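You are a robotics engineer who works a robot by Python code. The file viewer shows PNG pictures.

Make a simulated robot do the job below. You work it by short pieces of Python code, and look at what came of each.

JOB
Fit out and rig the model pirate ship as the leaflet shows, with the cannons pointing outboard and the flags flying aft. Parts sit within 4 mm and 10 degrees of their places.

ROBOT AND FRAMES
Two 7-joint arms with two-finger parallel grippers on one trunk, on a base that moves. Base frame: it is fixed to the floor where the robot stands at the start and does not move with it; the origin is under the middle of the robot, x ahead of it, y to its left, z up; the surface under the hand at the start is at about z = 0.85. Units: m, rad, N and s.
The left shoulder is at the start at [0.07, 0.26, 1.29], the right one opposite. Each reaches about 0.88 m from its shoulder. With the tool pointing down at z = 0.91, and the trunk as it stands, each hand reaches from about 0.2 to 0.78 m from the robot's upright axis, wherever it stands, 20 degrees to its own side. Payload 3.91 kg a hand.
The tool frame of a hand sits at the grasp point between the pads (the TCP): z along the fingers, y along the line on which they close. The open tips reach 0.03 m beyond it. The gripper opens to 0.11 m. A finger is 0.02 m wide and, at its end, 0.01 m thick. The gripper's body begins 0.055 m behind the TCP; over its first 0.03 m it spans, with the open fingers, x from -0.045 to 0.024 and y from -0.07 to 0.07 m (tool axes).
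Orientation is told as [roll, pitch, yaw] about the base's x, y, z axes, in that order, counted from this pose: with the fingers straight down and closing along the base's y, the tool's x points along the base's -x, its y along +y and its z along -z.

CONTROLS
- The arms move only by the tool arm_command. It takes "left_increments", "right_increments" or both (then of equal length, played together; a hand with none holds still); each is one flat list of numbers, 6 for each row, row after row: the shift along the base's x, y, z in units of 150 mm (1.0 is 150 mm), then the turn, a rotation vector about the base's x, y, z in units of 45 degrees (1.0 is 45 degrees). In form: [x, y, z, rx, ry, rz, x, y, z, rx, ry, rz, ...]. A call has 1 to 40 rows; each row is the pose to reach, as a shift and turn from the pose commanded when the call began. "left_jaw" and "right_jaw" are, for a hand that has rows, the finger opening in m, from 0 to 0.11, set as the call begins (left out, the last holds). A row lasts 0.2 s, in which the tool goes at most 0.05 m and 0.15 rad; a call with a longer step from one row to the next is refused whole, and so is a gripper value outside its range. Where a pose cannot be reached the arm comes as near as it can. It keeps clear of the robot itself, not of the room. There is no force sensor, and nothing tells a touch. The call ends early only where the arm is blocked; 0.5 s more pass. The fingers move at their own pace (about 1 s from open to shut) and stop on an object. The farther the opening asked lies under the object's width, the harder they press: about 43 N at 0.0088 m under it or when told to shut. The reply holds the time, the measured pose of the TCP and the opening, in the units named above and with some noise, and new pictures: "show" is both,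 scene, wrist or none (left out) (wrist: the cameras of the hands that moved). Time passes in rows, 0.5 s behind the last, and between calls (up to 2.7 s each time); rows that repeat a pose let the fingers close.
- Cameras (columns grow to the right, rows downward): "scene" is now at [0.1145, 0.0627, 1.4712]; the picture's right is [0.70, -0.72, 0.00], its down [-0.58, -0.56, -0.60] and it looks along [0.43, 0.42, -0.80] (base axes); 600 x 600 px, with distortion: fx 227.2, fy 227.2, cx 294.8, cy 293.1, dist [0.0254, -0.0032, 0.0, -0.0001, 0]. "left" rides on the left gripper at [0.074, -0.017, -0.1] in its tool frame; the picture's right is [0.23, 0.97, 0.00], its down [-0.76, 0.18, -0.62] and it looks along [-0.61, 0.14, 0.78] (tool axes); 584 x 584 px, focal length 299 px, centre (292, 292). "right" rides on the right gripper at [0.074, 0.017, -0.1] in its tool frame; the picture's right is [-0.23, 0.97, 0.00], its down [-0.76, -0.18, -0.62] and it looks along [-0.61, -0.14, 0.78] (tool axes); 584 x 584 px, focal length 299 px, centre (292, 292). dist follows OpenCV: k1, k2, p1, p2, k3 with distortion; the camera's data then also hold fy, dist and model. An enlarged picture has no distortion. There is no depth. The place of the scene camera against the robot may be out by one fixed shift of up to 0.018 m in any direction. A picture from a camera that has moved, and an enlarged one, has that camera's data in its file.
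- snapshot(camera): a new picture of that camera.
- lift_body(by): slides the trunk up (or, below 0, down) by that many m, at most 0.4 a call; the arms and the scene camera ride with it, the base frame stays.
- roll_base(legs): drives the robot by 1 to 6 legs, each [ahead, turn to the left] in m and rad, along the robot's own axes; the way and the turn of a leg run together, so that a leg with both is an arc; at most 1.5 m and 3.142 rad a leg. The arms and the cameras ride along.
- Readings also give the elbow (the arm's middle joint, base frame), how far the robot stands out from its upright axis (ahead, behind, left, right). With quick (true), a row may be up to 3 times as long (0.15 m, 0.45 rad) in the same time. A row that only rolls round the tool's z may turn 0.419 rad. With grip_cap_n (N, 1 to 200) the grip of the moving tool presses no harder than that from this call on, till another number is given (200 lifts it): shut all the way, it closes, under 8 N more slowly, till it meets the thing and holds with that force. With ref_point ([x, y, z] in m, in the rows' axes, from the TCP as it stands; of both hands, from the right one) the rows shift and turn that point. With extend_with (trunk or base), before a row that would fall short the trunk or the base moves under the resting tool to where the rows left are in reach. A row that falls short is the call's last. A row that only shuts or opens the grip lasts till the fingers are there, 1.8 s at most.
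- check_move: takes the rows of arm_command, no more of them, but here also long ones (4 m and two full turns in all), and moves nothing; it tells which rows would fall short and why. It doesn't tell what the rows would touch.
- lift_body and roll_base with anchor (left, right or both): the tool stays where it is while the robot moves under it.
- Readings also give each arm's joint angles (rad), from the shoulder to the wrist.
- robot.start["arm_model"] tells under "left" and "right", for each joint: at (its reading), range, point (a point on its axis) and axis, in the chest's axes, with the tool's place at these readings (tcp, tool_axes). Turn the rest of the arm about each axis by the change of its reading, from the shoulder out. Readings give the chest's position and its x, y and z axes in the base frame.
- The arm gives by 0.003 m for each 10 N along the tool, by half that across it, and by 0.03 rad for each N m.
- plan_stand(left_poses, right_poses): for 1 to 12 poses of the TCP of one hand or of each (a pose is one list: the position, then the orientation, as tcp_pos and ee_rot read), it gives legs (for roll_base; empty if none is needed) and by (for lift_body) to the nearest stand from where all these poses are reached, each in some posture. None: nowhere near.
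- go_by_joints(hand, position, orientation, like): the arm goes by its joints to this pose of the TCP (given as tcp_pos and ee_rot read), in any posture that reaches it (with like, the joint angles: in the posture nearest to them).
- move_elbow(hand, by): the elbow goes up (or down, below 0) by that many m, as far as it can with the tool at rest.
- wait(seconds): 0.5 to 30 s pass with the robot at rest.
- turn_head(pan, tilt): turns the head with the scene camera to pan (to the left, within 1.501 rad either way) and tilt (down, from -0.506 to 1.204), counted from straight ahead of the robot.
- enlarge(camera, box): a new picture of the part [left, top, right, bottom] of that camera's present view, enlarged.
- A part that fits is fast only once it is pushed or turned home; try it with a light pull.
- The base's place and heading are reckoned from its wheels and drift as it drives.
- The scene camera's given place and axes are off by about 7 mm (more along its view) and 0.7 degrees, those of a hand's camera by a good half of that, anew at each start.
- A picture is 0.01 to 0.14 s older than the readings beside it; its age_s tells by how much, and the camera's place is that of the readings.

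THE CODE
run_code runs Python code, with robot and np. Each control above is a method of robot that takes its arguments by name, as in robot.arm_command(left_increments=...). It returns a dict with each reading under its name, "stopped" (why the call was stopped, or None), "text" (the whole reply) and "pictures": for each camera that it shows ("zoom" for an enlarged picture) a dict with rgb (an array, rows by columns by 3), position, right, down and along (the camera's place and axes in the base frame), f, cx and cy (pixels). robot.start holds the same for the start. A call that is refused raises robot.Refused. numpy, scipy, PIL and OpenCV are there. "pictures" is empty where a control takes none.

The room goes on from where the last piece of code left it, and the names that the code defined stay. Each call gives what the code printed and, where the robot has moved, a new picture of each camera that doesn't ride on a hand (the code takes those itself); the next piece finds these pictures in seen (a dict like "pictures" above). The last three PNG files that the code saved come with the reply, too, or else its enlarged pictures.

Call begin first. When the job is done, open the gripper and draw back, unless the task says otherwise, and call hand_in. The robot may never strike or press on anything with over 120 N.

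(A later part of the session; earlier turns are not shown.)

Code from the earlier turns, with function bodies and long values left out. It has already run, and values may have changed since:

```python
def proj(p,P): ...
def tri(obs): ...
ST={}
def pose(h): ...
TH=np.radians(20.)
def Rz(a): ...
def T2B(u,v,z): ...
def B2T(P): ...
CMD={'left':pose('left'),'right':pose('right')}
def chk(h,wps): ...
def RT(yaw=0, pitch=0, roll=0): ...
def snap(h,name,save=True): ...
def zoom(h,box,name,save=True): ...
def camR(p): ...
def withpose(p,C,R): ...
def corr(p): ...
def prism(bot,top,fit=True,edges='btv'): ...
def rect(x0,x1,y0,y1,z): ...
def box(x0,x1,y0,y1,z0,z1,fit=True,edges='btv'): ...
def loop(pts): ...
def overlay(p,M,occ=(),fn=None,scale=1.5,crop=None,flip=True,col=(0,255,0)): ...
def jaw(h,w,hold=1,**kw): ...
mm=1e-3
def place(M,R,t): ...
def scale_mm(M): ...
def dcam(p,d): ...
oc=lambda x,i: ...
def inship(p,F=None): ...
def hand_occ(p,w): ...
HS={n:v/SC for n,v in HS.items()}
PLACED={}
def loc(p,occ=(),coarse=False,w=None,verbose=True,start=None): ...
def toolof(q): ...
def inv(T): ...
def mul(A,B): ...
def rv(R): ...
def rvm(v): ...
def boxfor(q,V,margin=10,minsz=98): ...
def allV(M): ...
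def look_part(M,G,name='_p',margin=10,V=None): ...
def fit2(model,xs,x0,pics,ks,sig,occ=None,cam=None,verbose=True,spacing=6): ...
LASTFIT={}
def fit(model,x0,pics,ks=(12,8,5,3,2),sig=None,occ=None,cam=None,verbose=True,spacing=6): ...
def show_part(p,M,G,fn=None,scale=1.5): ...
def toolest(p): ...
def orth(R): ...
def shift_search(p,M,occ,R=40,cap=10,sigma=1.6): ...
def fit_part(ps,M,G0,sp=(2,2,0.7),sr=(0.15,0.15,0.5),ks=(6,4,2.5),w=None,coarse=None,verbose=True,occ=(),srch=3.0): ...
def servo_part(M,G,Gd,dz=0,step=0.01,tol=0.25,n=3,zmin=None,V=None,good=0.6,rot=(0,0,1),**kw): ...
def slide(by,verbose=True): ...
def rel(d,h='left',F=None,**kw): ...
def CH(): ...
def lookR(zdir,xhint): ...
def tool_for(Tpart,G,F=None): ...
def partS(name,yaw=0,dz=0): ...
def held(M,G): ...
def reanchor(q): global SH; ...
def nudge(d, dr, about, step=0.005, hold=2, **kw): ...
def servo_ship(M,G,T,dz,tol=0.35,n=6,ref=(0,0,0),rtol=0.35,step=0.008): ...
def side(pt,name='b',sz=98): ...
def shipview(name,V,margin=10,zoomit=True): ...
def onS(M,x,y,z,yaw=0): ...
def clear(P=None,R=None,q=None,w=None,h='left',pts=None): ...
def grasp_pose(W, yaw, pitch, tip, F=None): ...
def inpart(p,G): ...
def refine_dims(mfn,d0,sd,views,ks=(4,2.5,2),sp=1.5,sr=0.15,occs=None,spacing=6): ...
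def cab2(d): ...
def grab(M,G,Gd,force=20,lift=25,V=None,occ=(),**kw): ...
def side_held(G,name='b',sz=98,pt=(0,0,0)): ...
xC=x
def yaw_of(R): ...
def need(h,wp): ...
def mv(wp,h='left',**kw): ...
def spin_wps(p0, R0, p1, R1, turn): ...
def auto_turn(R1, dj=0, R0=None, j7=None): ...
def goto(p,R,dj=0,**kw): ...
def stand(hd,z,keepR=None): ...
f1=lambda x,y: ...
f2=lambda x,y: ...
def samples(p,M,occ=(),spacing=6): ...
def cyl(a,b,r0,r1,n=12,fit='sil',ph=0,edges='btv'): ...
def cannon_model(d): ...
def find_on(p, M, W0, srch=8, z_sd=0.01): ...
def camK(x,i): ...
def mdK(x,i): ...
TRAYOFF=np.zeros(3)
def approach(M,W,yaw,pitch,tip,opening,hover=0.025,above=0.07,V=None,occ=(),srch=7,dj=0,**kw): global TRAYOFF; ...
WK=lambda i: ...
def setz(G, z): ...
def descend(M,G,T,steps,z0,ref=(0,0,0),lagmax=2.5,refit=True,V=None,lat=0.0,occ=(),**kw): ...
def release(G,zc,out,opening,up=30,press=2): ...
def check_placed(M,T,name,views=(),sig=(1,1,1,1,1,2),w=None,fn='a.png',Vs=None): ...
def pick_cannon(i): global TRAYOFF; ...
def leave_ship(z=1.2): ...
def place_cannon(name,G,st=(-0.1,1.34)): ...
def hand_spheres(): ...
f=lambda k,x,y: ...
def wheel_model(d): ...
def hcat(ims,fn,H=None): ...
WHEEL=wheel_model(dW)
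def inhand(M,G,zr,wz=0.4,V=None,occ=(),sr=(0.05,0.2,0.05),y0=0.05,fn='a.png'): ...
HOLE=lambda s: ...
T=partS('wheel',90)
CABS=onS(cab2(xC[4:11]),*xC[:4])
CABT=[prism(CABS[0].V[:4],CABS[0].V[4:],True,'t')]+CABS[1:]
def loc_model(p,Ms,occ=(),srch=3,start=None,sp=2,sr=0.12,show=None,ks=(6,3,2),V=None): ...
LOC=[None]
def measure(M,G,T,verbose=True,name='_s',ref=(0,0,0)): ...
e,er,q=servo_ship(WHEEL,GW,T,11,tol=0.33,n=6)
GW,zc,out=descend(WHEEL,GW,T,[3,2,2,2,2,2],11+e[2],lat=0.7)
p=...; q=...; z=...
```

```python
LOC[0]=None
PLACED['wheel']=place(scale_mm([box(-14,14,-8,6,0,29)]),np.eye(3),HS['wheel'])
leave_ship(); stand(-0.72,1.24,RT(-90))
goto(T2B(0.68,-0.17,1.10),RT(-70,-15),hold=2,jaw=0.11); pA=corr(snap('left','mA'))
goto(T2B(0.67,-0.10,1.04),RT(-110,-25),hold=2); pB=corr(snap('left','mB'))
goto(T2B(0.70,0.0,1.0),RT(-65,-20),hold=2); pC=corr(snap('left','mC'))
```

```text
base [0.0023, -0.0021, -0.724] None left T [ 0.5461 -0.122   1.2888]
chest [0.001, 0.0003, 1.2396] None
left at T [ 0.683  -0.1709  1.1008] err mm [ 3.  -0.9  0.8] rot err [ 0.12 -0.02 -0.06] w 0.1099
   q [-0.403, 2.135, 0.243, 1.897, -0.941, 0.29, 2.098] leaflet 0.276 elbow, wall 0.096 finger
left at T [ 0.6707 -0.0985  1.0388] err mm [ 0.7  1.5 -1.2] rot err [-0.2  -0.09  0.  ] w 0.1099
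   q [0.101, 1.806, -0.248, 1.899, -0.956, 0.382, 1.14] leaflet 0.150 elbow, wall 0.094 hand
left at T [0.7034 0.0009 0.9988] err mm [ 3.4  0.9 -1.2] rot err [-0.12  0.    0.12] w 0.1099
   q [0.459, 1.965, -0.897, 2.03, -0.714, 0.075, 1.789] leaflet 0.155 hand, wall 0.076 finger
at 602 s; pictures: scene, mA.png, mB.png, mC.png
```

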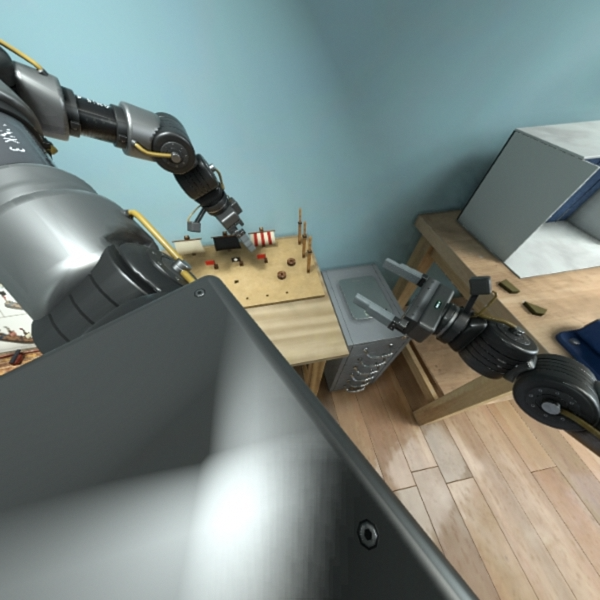

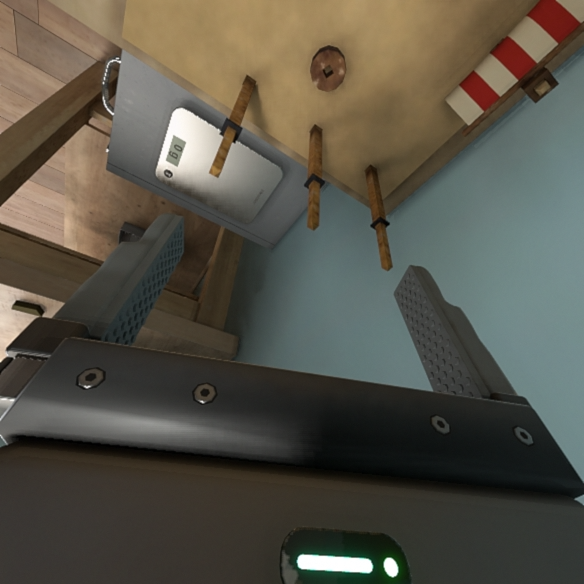

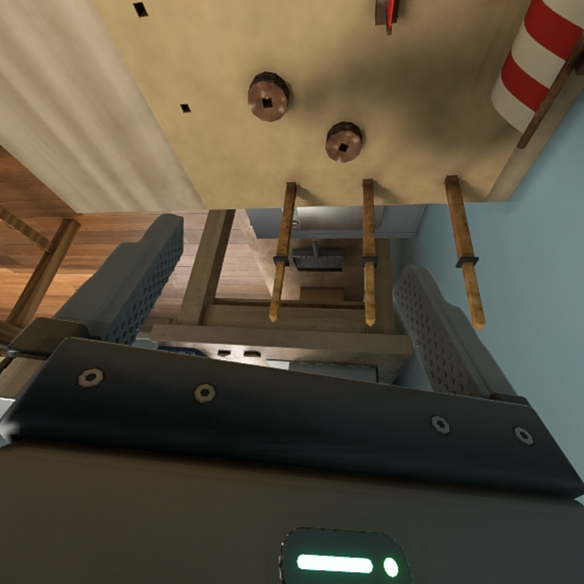

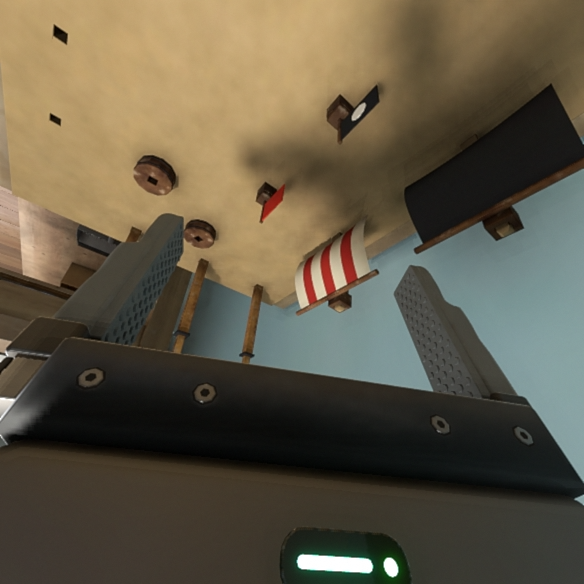

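```python
for n,ob_ in(('cab corner',[(pA,272,247),(pB,416,237)]),('bench corner',[(pA,238,337),(pB,410,337)]),('table corner',[(pA,387,214),(pB,506,201),(pC,284,308)]),
 ('m1 top',[(pA,215,175),(pB,274,320)]),('m2 top',[(pA,313,228),(pB,370,324)]),('m3 top',[(pA,387,268),(pB,480,328)]),('m1 foot',[(pA,250,80),(pB,292,185)]),('m2 foot',[(pA,316,129),(pB,368,183),(pC,204,262)]),('m3 foot',[(pA,371,170),(pB,451,180),(pC,258,288)]),('m2 collar',[(pA,315,182),(pB,369,260),(pC,182,333)])):
    X,e=tri(ob_); print(n,np.round(B2T(X)*1e3,1),e)
zs_=zoom('scene',[350,200,480,330],'a')
zoom('left',[270,205,390,325],'b'); zoom('left',[400,80,584,264],'c');
```

```text
cab corner [ 853.4 -591.   629.2] [[0.8, 1.0], [-1.3, -0.6]]
bench corner [ 850.2 -714.5  836.1] [[0.3, 0.3], [-0.4, -0.2]]
table corner [ 852.3 -241.4  853.1] [[-0.0, 0.3], [1.8, -1.8], [-1.3, 0.3]]
m1 top [ 636.5 -205.6 1008. ] [[0.1, 0.1], [-0.1, -0.1]]
m2 top [ 710.8 -204.4 1008.6] [[0.1, 0.1], [-0.1, -0.1]]
m3 top [ 785.9 -204.5 1007.9] [[0.6, 0.6], [-0.9, -0.6]]
m1 foot [ 636.2 -202.   862.9] [[0.7, 1.2], [-1.0, -0.4]]
m2 foot [ 711.4 -203.2  862.4] [[1.0, 1.2], [-0.3, -0.9], [-1.0, -0.2]]
m3 foot [ 786.3 -203.6  863.7] [[0.5, 0.2], [0.2, 0.1], [-0.5, -0.4]]
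m2 collar [ 711.4 -204.   951.6] [[0.3, 0.1], [0.4, -0.1], [-0.6, -0.1]]
at 602 s; pictures: a.png, b.png, c.png
```

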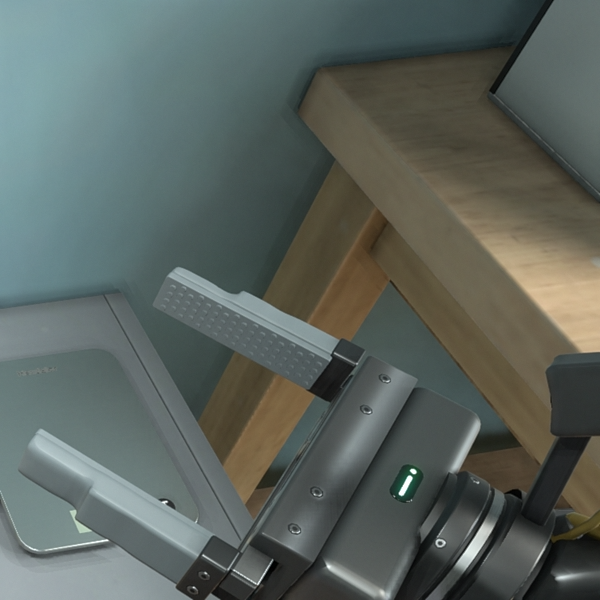

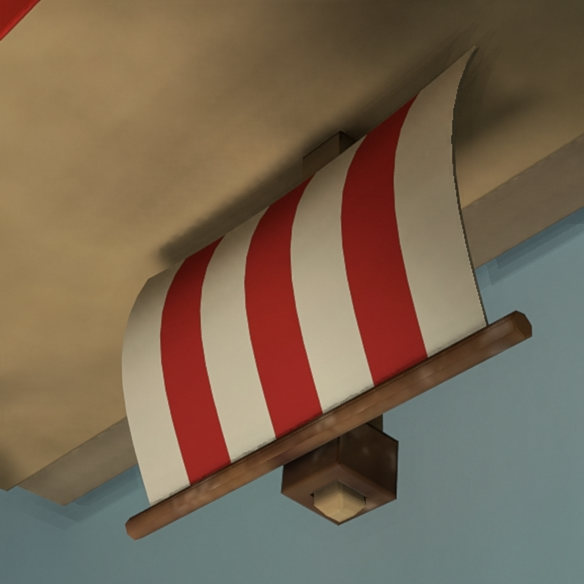

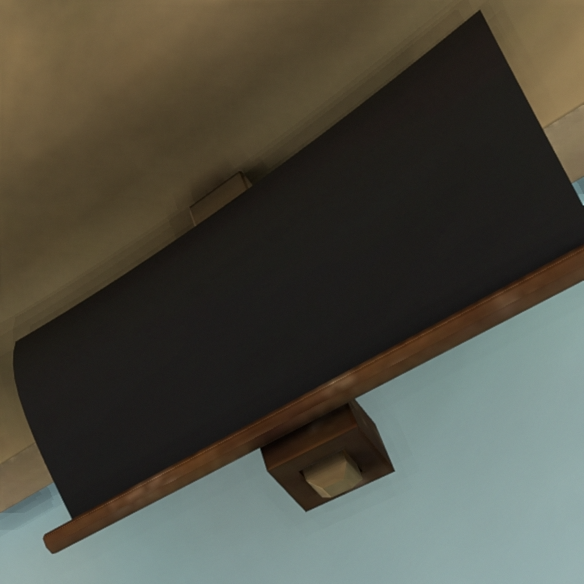

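```python
WALL=0.852
mv([(T2B(0.64,-0.08,1.12),RT(-90,0))])
MU=[0.6365,0.711,0.786]; WM=lambda i:(T2B(MU[i],-0.2045,0.862),Rz(TH))
for i in range(3):
    for yaw,pi in((0,-10),(-360,-10),(-90,0),(-180,0)):
        tg=grasp_pose(WM(i),yaw,pi,(0,0,110))
        wp=spin_wps(*CMD['left'],tg[0]+[0,0,0.06],tg[1],yaw+90)+[tg]
        print(i,yaw,chk('left',wp)[:130],clear(*tg,w=0.03))
```

```text
left at T [ 0.6412 -0.0803  1.1195] err mm [ 1.2 -0.3 -0.5] rot err [-0.06 -0.    0.1 ] w 0.1099
   q [-0.195, 2.194, 0.073, 2.032, -1.136, 0.468, 1.726] leaflet 0.273 hand, wall 0.138 finger
0 0 left hand would fall short: row 9, 10, 11, 12, 13, 14 (row 9: joint 7 at its end (1 is at the shoulder); short by 0.004 m and 0.05 leaflet 0.417 hand, wall 0.185 hand
0 -360 left hand would fall short: row 22, 23, 24, 25, 26, 27, 28, 29, 30, 31, 32, 33, 34 (row 22: joint 5, 7 at its end (1 is at the sho leaflet 0.417 hand, wall 0.185 hand
0 -90 every row is in reach leaflet 0.374 hand, wall 0.152 hand
0 -180 every row is in reach leaflet 0.417 hand, wall 0.107 hand
1 0 left hand would fall short: row 11, 12, 13, 14 (row 11: joint 5, 7 at its end (1 is at the shoulder); short by 0.006 m and 0.07 ra leaflet 0.419 hand, wall 0.111 hand
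1 -360 left hand would fall short: row 22, 23, 24, 25, 26, 27, 28, 29, 30, 31, 32, 33, 34 (row 22: joint 5, 7 at its end (1 is at the sho leaflet 0.419 hand, wall 0.111 hand
1 -90 every row is in reach leaflet 0.374 hand, wall 0.077 hand
1 -180 every row is in reach leaflet 0.421 hand, wall 0.032 hand
2 0 every row is in reach leaflet 0.431 hand, wall 0.036 hand
2 -360 left hand would fall short: row 22, 23, 24, 25, 26, 27, 28, 29, 30 (row 22: joint 5, 7 at its end (1 is at the shoulder); short by leaflet 0.431 hand, wall 0.036 hand
2 -90 every row is in reach leaflet 0.388 hand, wall 0.002 hand
2 -180 every row is in reach leaflet 0.437 hand, wall -0.043 hand
at 604 s; pictures: scene
```

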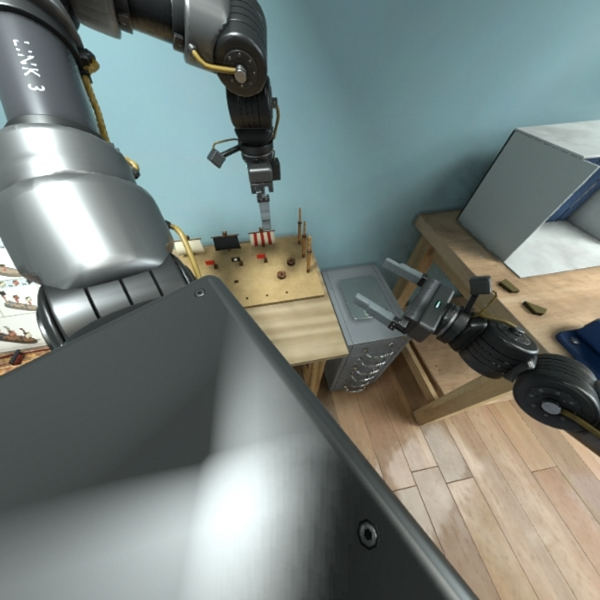

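```python
def mast_model(d,peg=False):
    w1,h1,wc,hc,w2,h2,wt,ht=d
    M=[box(-w1/2,w1/2,-w1/2,w1/2,0,h1,edges='bv'),box(-wc/2,wc/2,-wc/2,wc/2,h1,h1+hc),box(-w2/2,w2/2,-w2/2,w2/2,h1+hc,h2,edges='v'),prism(rect(-w2/2,w2/2,-w2/2,w2/2,h2),rect(-wt/2,wt/2,-wt/2,wt/2,ht),'out')]
    return scale_mm(M)
dM=[9,88,12,2,6.4,142,3,146]
MZ=[]
for (u,v,z_,y,pi) in((0.64,-0.15,1.03,-90,-25),(0.60,-0.16,1.05,-45,-20)):
    goto(T2B(u,v,z_),RT(y,pi),hold=2); p=corr(snap('left','_s',save=False))
    for i in(0,1):
        z=corr(zoom('left',boxfor(p,allV(place(mast_model(dM),WM(i)[1],WM(i)[0]))),f'mz{len(MZ)}',save=False)); z['i']=i; MZ.append(z)
hcat([overlay(z,None,scale=1.6) for z in MZ[:2]],'a.png');hcat([overlay(z,None,scale=1.6) for z in MZ[2:]],'b.png')
```

```text
left at T [ 0.6415 -0.15    1.0293] err mm [ 1.5 -0.  -0.7] rot err [ 0.19  0.1  -0.01] w 0.1099
   q [-0.255, 1.841, 0.077, 2.075, -0.848, 0.098, 1.695] leaflet 0.166 elbow, wall 0.138 finger
left at T [ 0.5995 -0.1584  1.0481] err mm [-0.5  1.6 -1.9] rot err [-0.   -0.15  0.06] w 0.1099
   q [-0.482, 2.178, 0.25, 2.313, -0.901, -0.148, 2.885] leaflet 0.289 elbow, wall 0.183 elbow
at 608 s; pictures: scene, a.png, b.png
```

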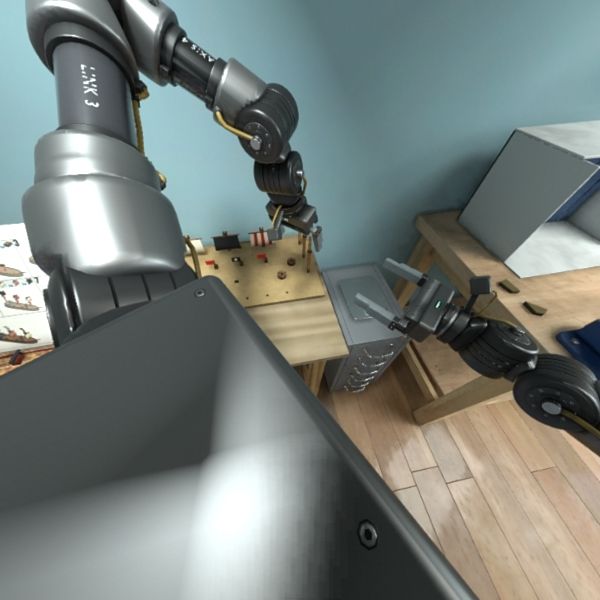

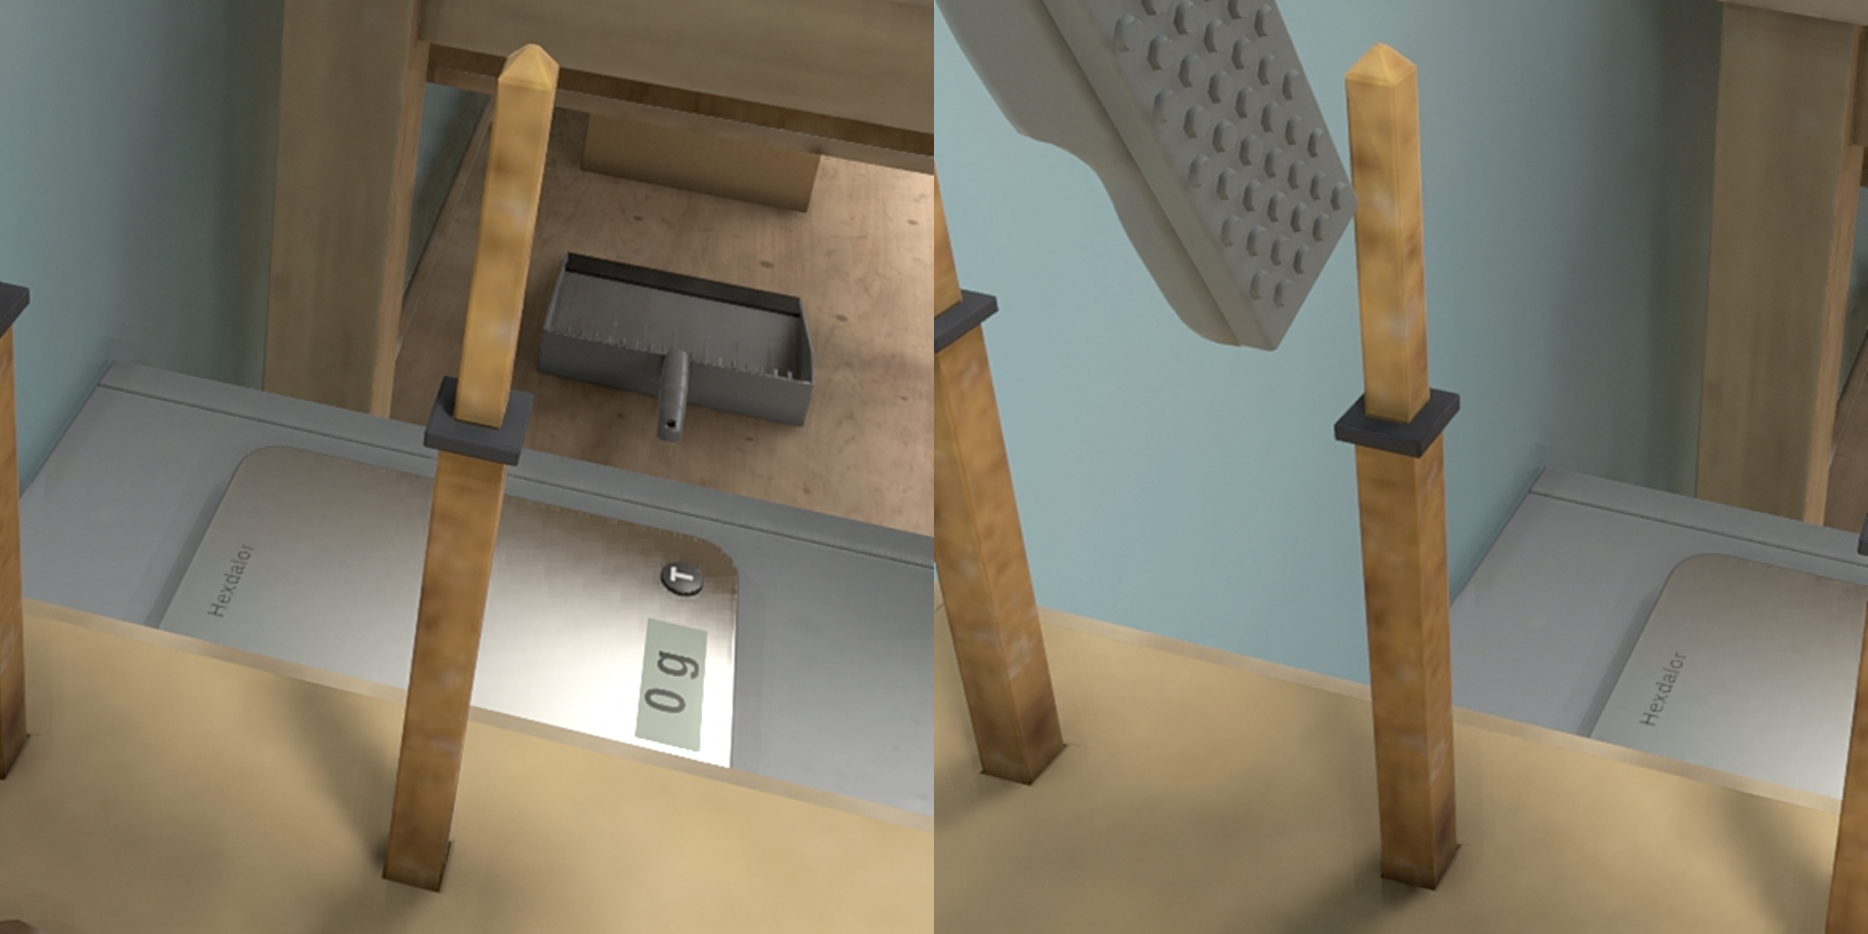

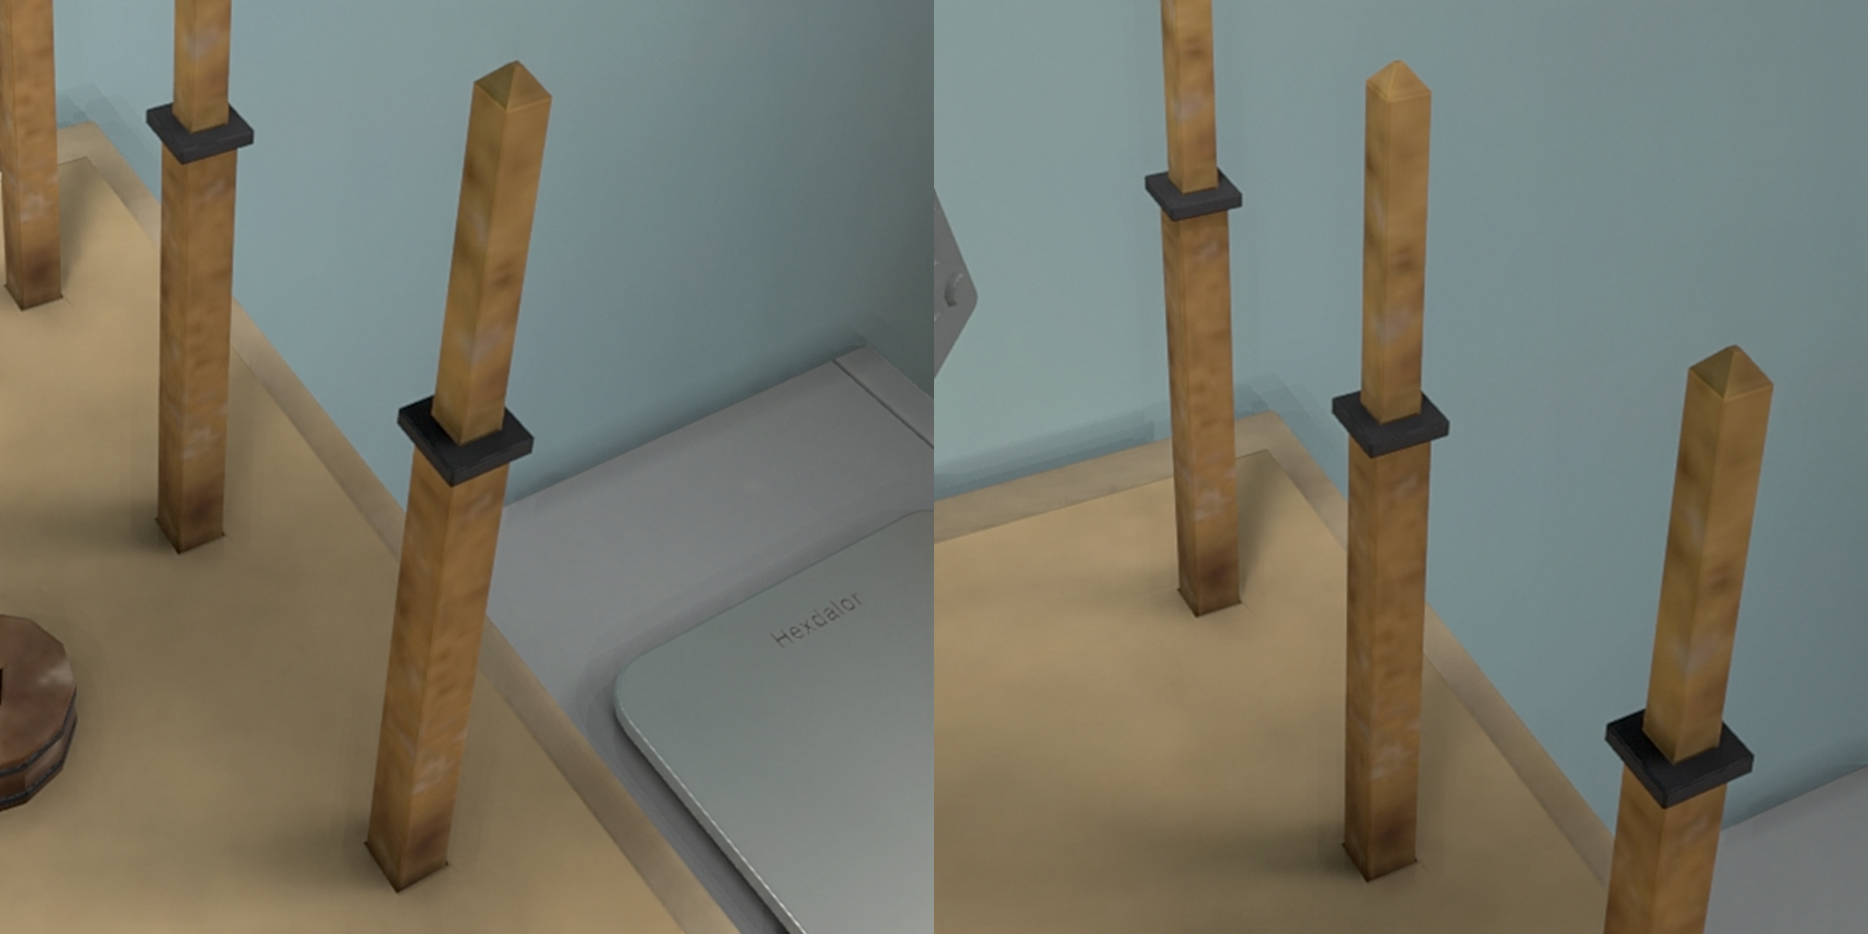

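```python
def mast_model(d,foot=None):
    w1,h1,wc,hc,w2,h2,wt,ht=d
    z0=0 if foot is None else foot[0]
    M=[box(-w1/2,w1/2,-w1/2,w1/2,z0,h1,edges='v'),box(-wc/2,wc/2,-wc/2,wc/2,h1,h1+hc),box(-w2/2,w2/2,-w2/2,w2/2,h1+hc,h2,edges='v'),prism(rect(-w2/2,w2/2,-w2/2,w2/2,h2),rect(-wt/2,wt/2,-wt/2,wt/2,ht),'out')]
    if foot is not None:
        M[0]=box(-w1/2,w1/2,-w1/2,w1/2,z0,h1,edges='vb',fit='out'); wf=foot[2]
        M.append(prism(rect(-wf/2,wf/2,-wf/2,wf/2,foot[1]),rect(-w1/2,w1/2,-w1/2,w1/2,z0),'out',edges='bv'))
    return scale_mm(M)
dM=[8.4,88,12,2.5,6,142.5,1,147]
vs=[]
for z in MZ:
    W,sc=find_on(z,mast_model(dM),WM(z['i']),srch=4); print(B2T(W[0]),sc); vs.append(inpart(z,W))
dM,vs=refine_dims(mast_model,dM,[1,1,1,1,1,2,1,2],vs,ks=(8,5,3,2),sp=0.6,sr=0.3)
hcat([overlay(z,mast_model(dM),scale=2,crop=30) for z in vs],'a.png',1100)
```

```text
[ 0.6359 -0.2058  0.862 ] 0.8348541855812073
[ 0.7123 -0.2062  0.862 ] 0.7610170245170593
[ 0.6369 -0.2038  0.862 ] 0.7762050032615662
[ 0.712  -0.2034  0.862 ] 0.7388874292373657
dims [  9.02  88.11  12.96   2.39   6.42 142.7    0.99 147.  ] sd [0.03 0.59 0.06 0.06 0.02 0.48 0.94 0.84] med 0.19 good 0.84
[[ 0.37 -0.99 -0.37  0.12  0.05 -0.11]
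 [ 1.   -0.03 -0.28  0.02 -0.03 -0.3 ]
 [-0.05  0.82  0.05 -0.13 -0.04 -0.16]
 [-0.54  0.4   0.56 -0.04  0.11  0.01]]
at 608 s; pictures: a.png
```

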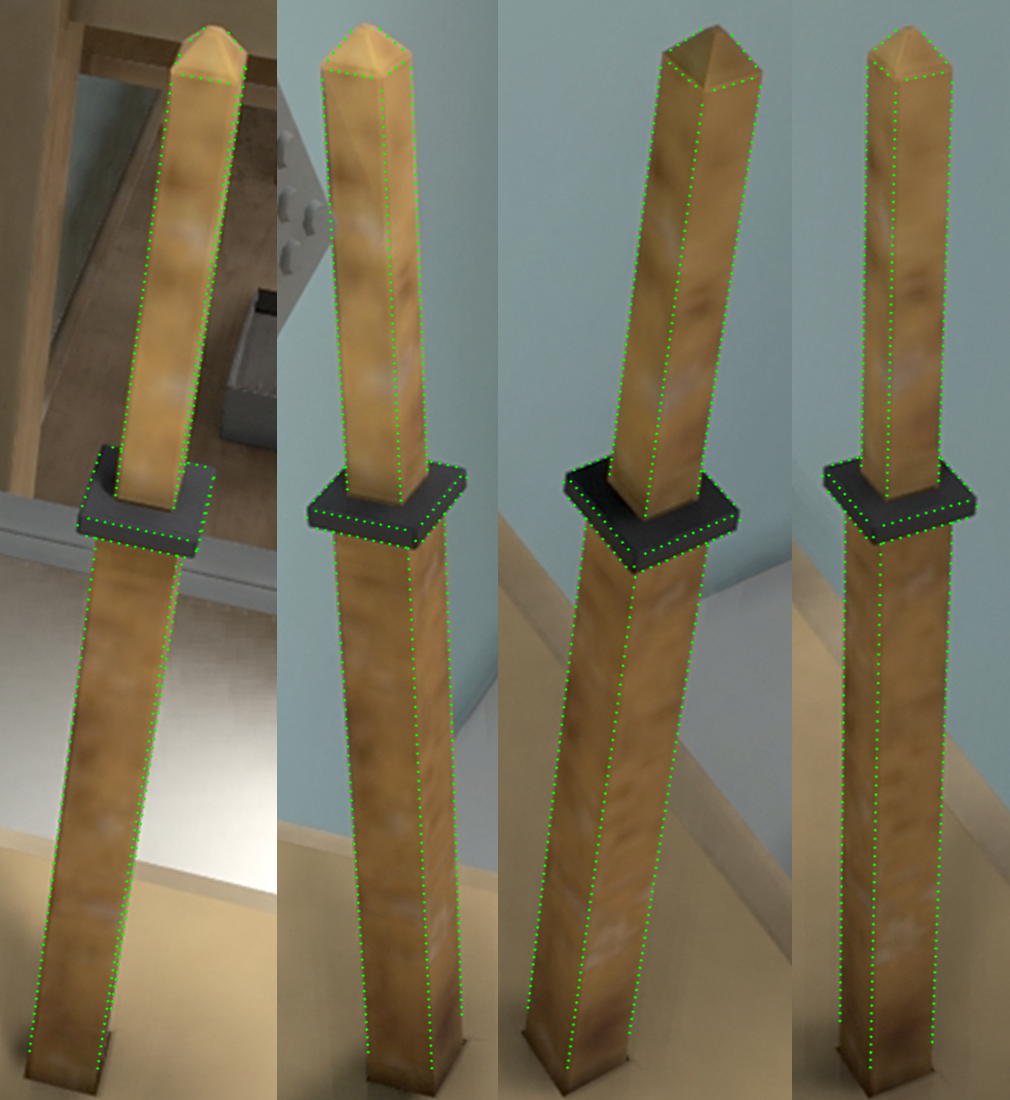

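```python
MAST=mast_model(dM)
def pick_mast_approach(i,yaw,dj=0):
    W=(WM(i)[0]-TRAYOFF,WM(i)[1])
    G,Gd,tg=approach(MAST,W,yaw,-10,(0,0,114),0.03,hover=0.045,above=0.07,ks=(8,5,3),srch=5,dj=dj)
    kw=dict(sp=(2,2,1),sr=(0.3,0.3,0.5),ks=(8,5,3),good=0.45)
    G,p=servo_part(MAST,G,Gd,dz=0.02,n=1,zmin=tg[0][2]-0.002,**kw)
    G,p=servo_part(MAST,G,Gd,n=3,zmin=tg[0][2]-0.002,tol=0.45,**kw); show_part(p,MAST,G,'b.png'); print(clear())
    return G,Gd
rel((0,0,30),verbose=False)
G,Gd=pick_mast_approach(0,-90)
```

```text
left at T [ 0.6362 -0.1982  1.0496] err mm [-0.3  1.1 -0.5] rot err [ 0.26  0.23 -0.05] w 0.0378
   q [-0.602, 2.244, 0.272, 1.941, -0.792, 0.302, 1.906] leaflet 0.306 elbow, wall 0.151 hand
fit [-1.72  2.55  2.79  0.42  0.09  1.69] sd [0.04 0.16 0.31 0.1  0.02 0.18] n 256 med px 0.31 good 0.76
found at offset [-1.7  2.5  2.8] score 0.79
fit [-0.33  1.67  0.18  0.24 -0.11  1.06] sd [0.04 0.15 0.32 0.13 0.03 0.17] n 282 med px 0.36 good 0.68
  part err [-0.33  1.67  0.18] [ 0.24 -0.11  1.06] tcp z 1.0296 cmd 1.0283
fit [-0.3   0.99  0.24  0.25 -0.09  0.29] sd [0.04 0.16 0.29 0.16 0.03 0.19] n 266 med px 0.31 good 0.72
  part err [-0.3   0.99  0.24] [ 0.25 -0.09  0.29] tcp z 1.0097 cmd 1.0085
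fit [ 0.47 -3.97 -1.01 -0.15 -0.19 -1.73] sd [0.04 0.16 0.25 0.13 0.03 0.18] n 273 med px 0.34 good 0.85
  part err [ 0.47 -3.97 -1.01] [-0.15 -0.19 -1.73] tcp z 1.0082 cmd 1.0087
Traceback (most recent call last):
  File "code99", line 11, in <module>
    G,Gd=pick_mast_approach(0,-90)
         ~~~~~~~~~~~~~~~~~~^^^^^^^
  File "code99", line 8, in pick_mast_approach
    G,p=servo_part(MAST,G,Gd,n=3,zmin=tg[0][2]-0.002,tol=0.45,**kw); show_part(p,MAST,G,'b.png'); print(clear())
        ~~~~~~~~~~^^^^^^^^^^^^^^^^^^^^^^^^^^^^^^^^^^^^^^^^^^^^^^^^^
  File "code42", line 40, in servo_part
    if LASTFIT['good']<good or np.abs(e).max()>3.5 or np.abs(er).max()>2: show_part(p,M,G,'bad.png'); raise RuntimeError('doubtful fit')
                                                                                                      ^^^^^^^^^^^^^^^^^^^^^^^^^^^^^^^^^^
RuntimeError: doubtful fit
at 616 s; pictures: scene, a.png, bad.png
```

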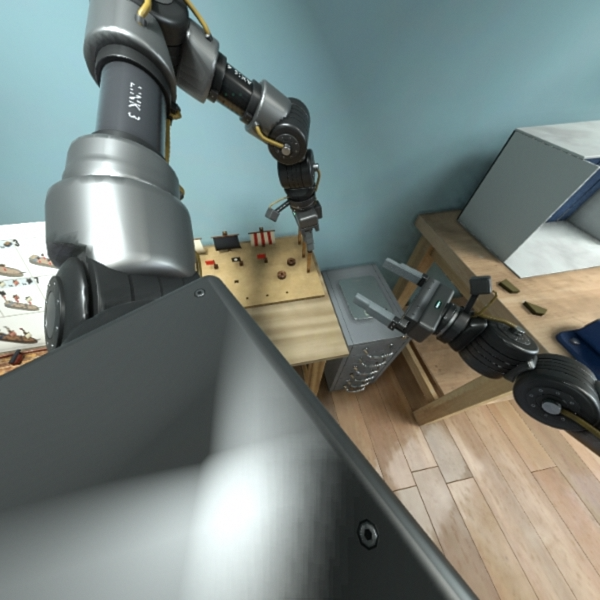

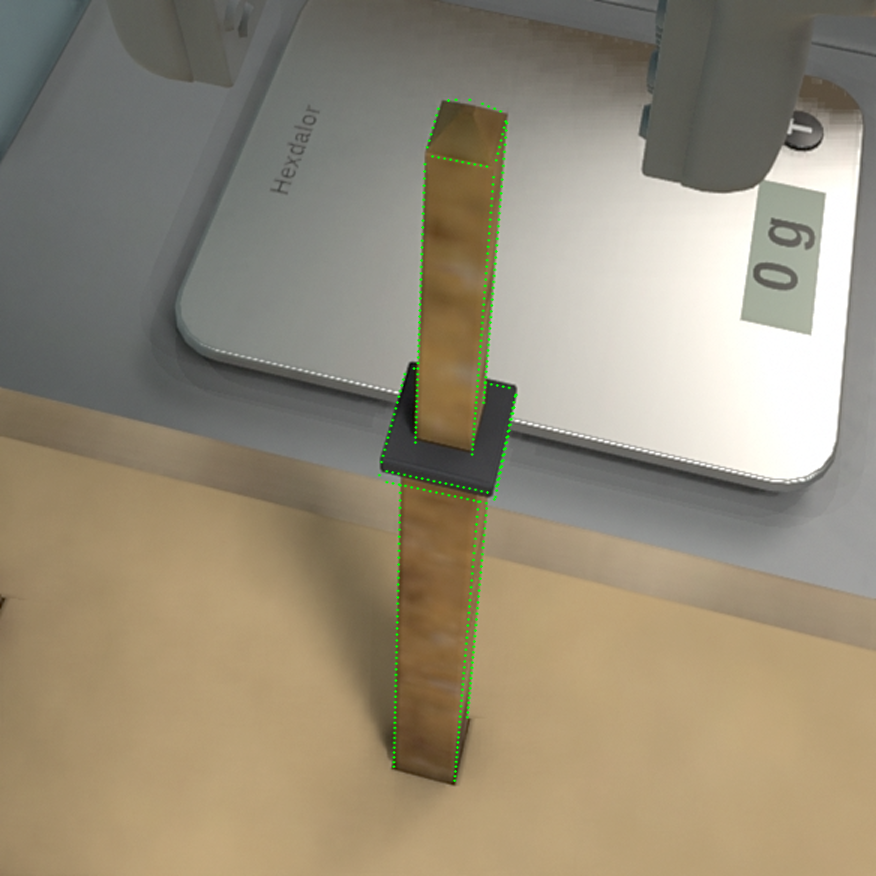

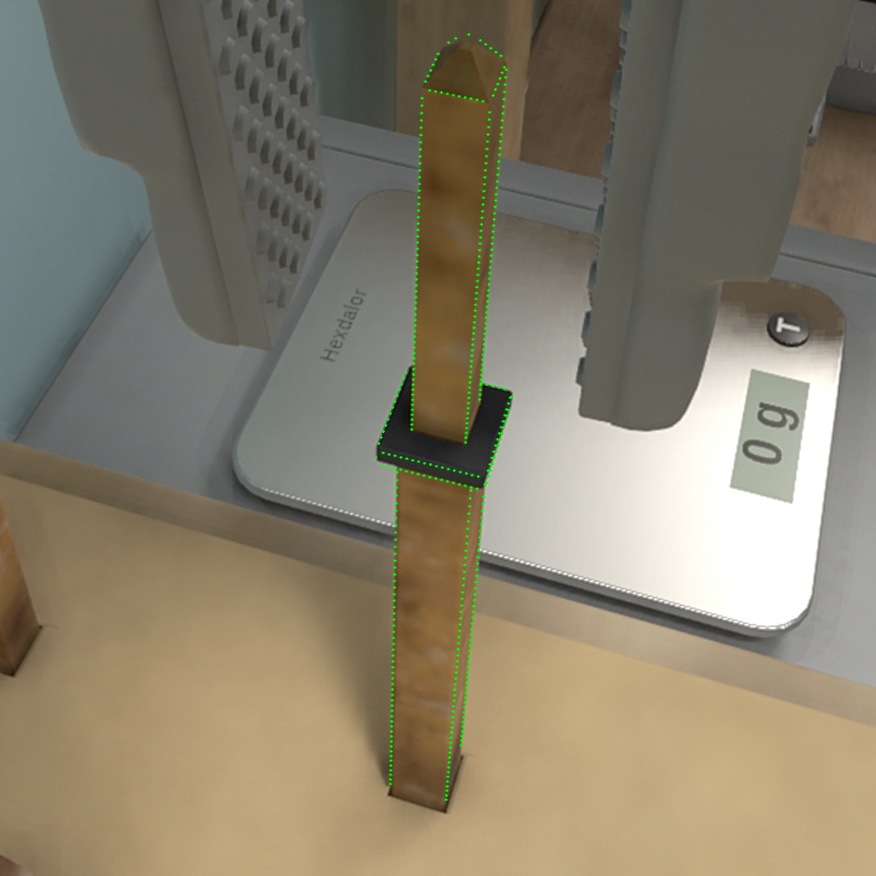

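```python
def mast_tray(d): return mast_model(d)+scale_mm([loop(rect(-d[0]/2-0.25,d[0]/2+0.25,-d[0]/2-0.25,d[0]/2+0.25,0))])
tg=grasp_pose(WM(0),-90,-10,(0,0,114)); Gd=mul(inv(tg),WM(0))
mv([tg],hold=2,step=0.005)
G0=mul(inv(pose('left')),WM(0)); p=look_part(MAST,G0)
G=fit_part(p,mast_tray(dM),G0,sp=(2,2,0.3),sr=(0.1,0.1,0.3),ks=(8,5,3))
dM,vs2=refine_dims(mast_tray,dM,[0,1,1,1,1,2,1,2],vs+[inpart(p,G)],ks=(6,4,3,2),sp=0.6,sr=0.3)
MAST=mast_model(dM); MASTT=mast_tray(dM)
G=fit_part(p,MASTT,G,sp=(2,2,0.3),sr=(0.1,0.1,0.3),ks=(8,5,3)); show_part(p,MASTT,G,'a.png',scale=2)
print(Gd[1].T@(G[0]-Gd[0])*1e3,rv(Gd[1].T@G[1]))
```

```text
left at T [ 0.6372 -0.2     1.005 ] err mm [ 0.7 -0.6 -0.1] rot err [0.09 0.17 0.01] w 0.03
   q [-0.726, 2.231, 0.281, 1.925, -0.724, 0.22, 1.899] leaflet 0.295 elbow, wall 0.150 hand
fit [-1.14  0.26  0.68  0.25  0.07  0.4 ] sd [0.03 0.11 0.15 0.07 0.02 0.14] n 299 med px 0.25 good 0.82
dims [  9.02  90.49  12.91   2.37   6.4  144.6    1.79 148.29] sd [0.   0.12 0.04 0.05 0.01 0.15 0.29 0.2 ] med 0.22 good 0.85
[[ 0.61 -0.81  0.82 -0.18 -0.02 -0.19]
 [ 0.9   0.27  0.14 -0.38 -0.21 -0.28]
 [-0.31  0.71  0.51 -0.29 -0.35 -0.13]
 [-0.4   0.08 -0.35 -0.24 -0.45  0.03]
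 [ 0.27 -0.36  1.29 -0.1   0.   -0.1 ]]
fit [-0.1   0.62 -0.88 -0.22 -0.04  0.29] sd [0.03 0.08 0.15 0.05 0.02 0.14] n 300 med px 0.32 good 0.87
[-1.5419  1.2934 -0.1407] [-0.0629 -0.1486  0.6722]
at 618 s; pictures: scene, a.png
```

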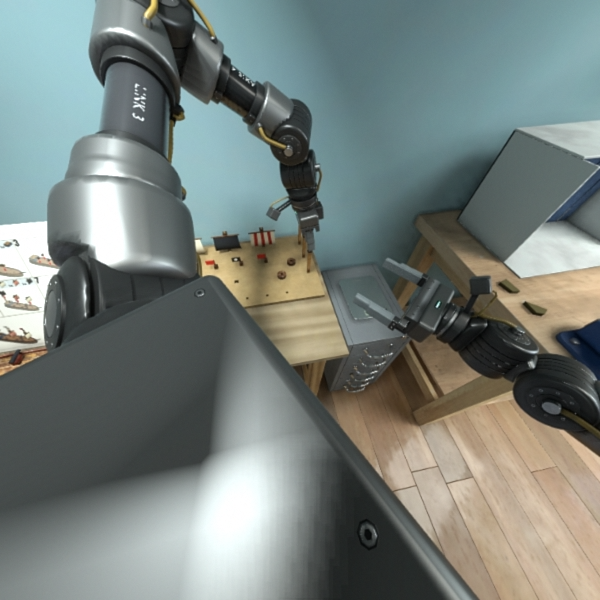

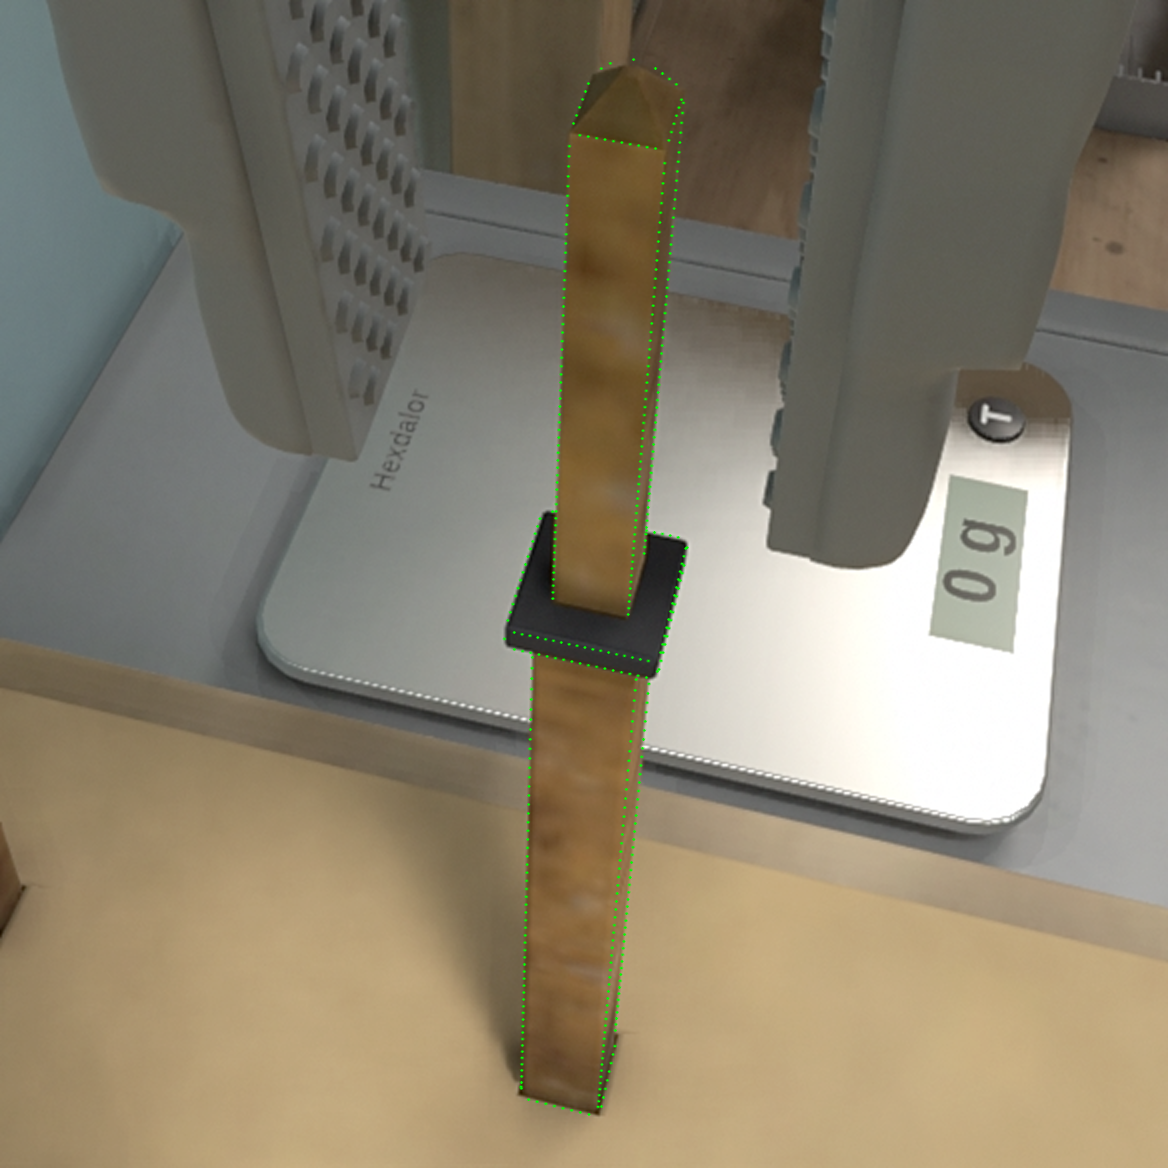

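```python
kwM=dict(sp=(2,2,0.3),sr=(0.1,0.1,0.3),ks=(8,5,3),good=0.45,rot=(0,0,0))
G,p=servo_part(MASTT,G,Gd,n=3,zmin=tg[0][2]-0.002,tol=0.6,**kwM)
jaw('left',0.0,hold=6,grip_cap_n=30)
p=look_part(MAST,G); G1=fit_part(p,MASTT,G,sp=(1,1,0.3),sr=(0.2,0.5,0.3),ks=(8,5,3)); print(Gd[1].T@(G1[0]-Gd[0])*1e3,rv(Gd[1].T@G1[1]))
rel((0,0,30),step=0.003,hold=2)
Vm=np.array([[0,0,-0.02],[0,0,0.15]])
p=look_part(MAST,G1,V=Vm); G2=fit_part(p,MAST,G1,sp=(1,1,0.3),sr=(0.3,0.5,0.3),ks=(8,5,3)); print(Gd[1].T@(G2[0]-Gd[0])*1e3,rv(Gd[1].T@G2[1])); show_part(p,MAST,G2,'a.png',scale=2)
rel((0,0,40),verbose=False)
F=CH(); goto(F.w([0.37,0.42,1.25]),CMD['left'][1],hold=2)
z=side_held(G2,'b',98,pt=(0,0,0.0)); z=side_held(G2,'c',220,pt=(0,0,0.07)); GM=G2
```

```text
fit [ 0.19 -0.45  0.18 -0.   -0.16  0.51] sd [0.03 0.09 0.15 0.05 0.02 0.15] n 295 med px 0.34 good 0.84
  part err [ 0.19 -0.45  0.18] [-0.   -0.16  0.51] tcp z 1.005 cmd 1.0049
fit [ 0.04 -0.4   0.14  0.01 -0.15  0.53] sd [0.03 0.09 0.15 0.05 0.02 0.15] n 296 med px 0.34 good 0.84
  part err [ 0.04 -0.4   0.14] [ 0.01 -0.15  0.53] tcp z 1.005 cmd 1.0051
fit [ 0.05 -0.42  0.14  0.01 -0.15  0.52] sd [0.03 0.09 0.15 0.05 0.02 0.15] n 297 med px 0.33 good 0.83
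  part err [ 0.05 -0.42  0.14] [ 0.01 -0.15  0.52] tcp z 1.005 cmd 1.0052
left at T [ 0.6372 -0.1971  1.0058] err mm [2.  1.8 0.6] rot err [ 0.09  0.28 -0.01] w 0.0056
fit [ 0.04  1.08 -0.07 -0.15  0.11  0.09] sd [0.03 0.09 0.19 0.06 0.03 0.18] n 186 med px 0.36 good 0.84
[0.0855 0.6579 0.0708] [-0.1459 -0.0416  0.6115]
left at T [ 0.6366 -0.1984  1.035 ] err mm [ 1.5  0.5 -0.2] rot err [0.09 0.17 0.01] w 0.0056
fit [ 0.03 -0.06 -0.1   0.01 -0.    0.12] sd [0.05 0.19 0.23 0.15 0.04 0.18] n 171 med px 0.3 good 0.88
[ 0.116   0.5978 -0.0276] [-0.1333 -0.0456  0.7356]
left at T [ 0.5474 -0.1236  1.2516] err mm [0.2 1.1 1.6] rot err [0.03 0.11 0.08] w 0.0056
   q [0.044, 2.335, 0.293, 2.157, -1.093, 0.735, 2.025] leaflet 0.359 elbow, wall 0.240 hand
at 628 s; pictures: scene, a.png, b.png, c.png
```

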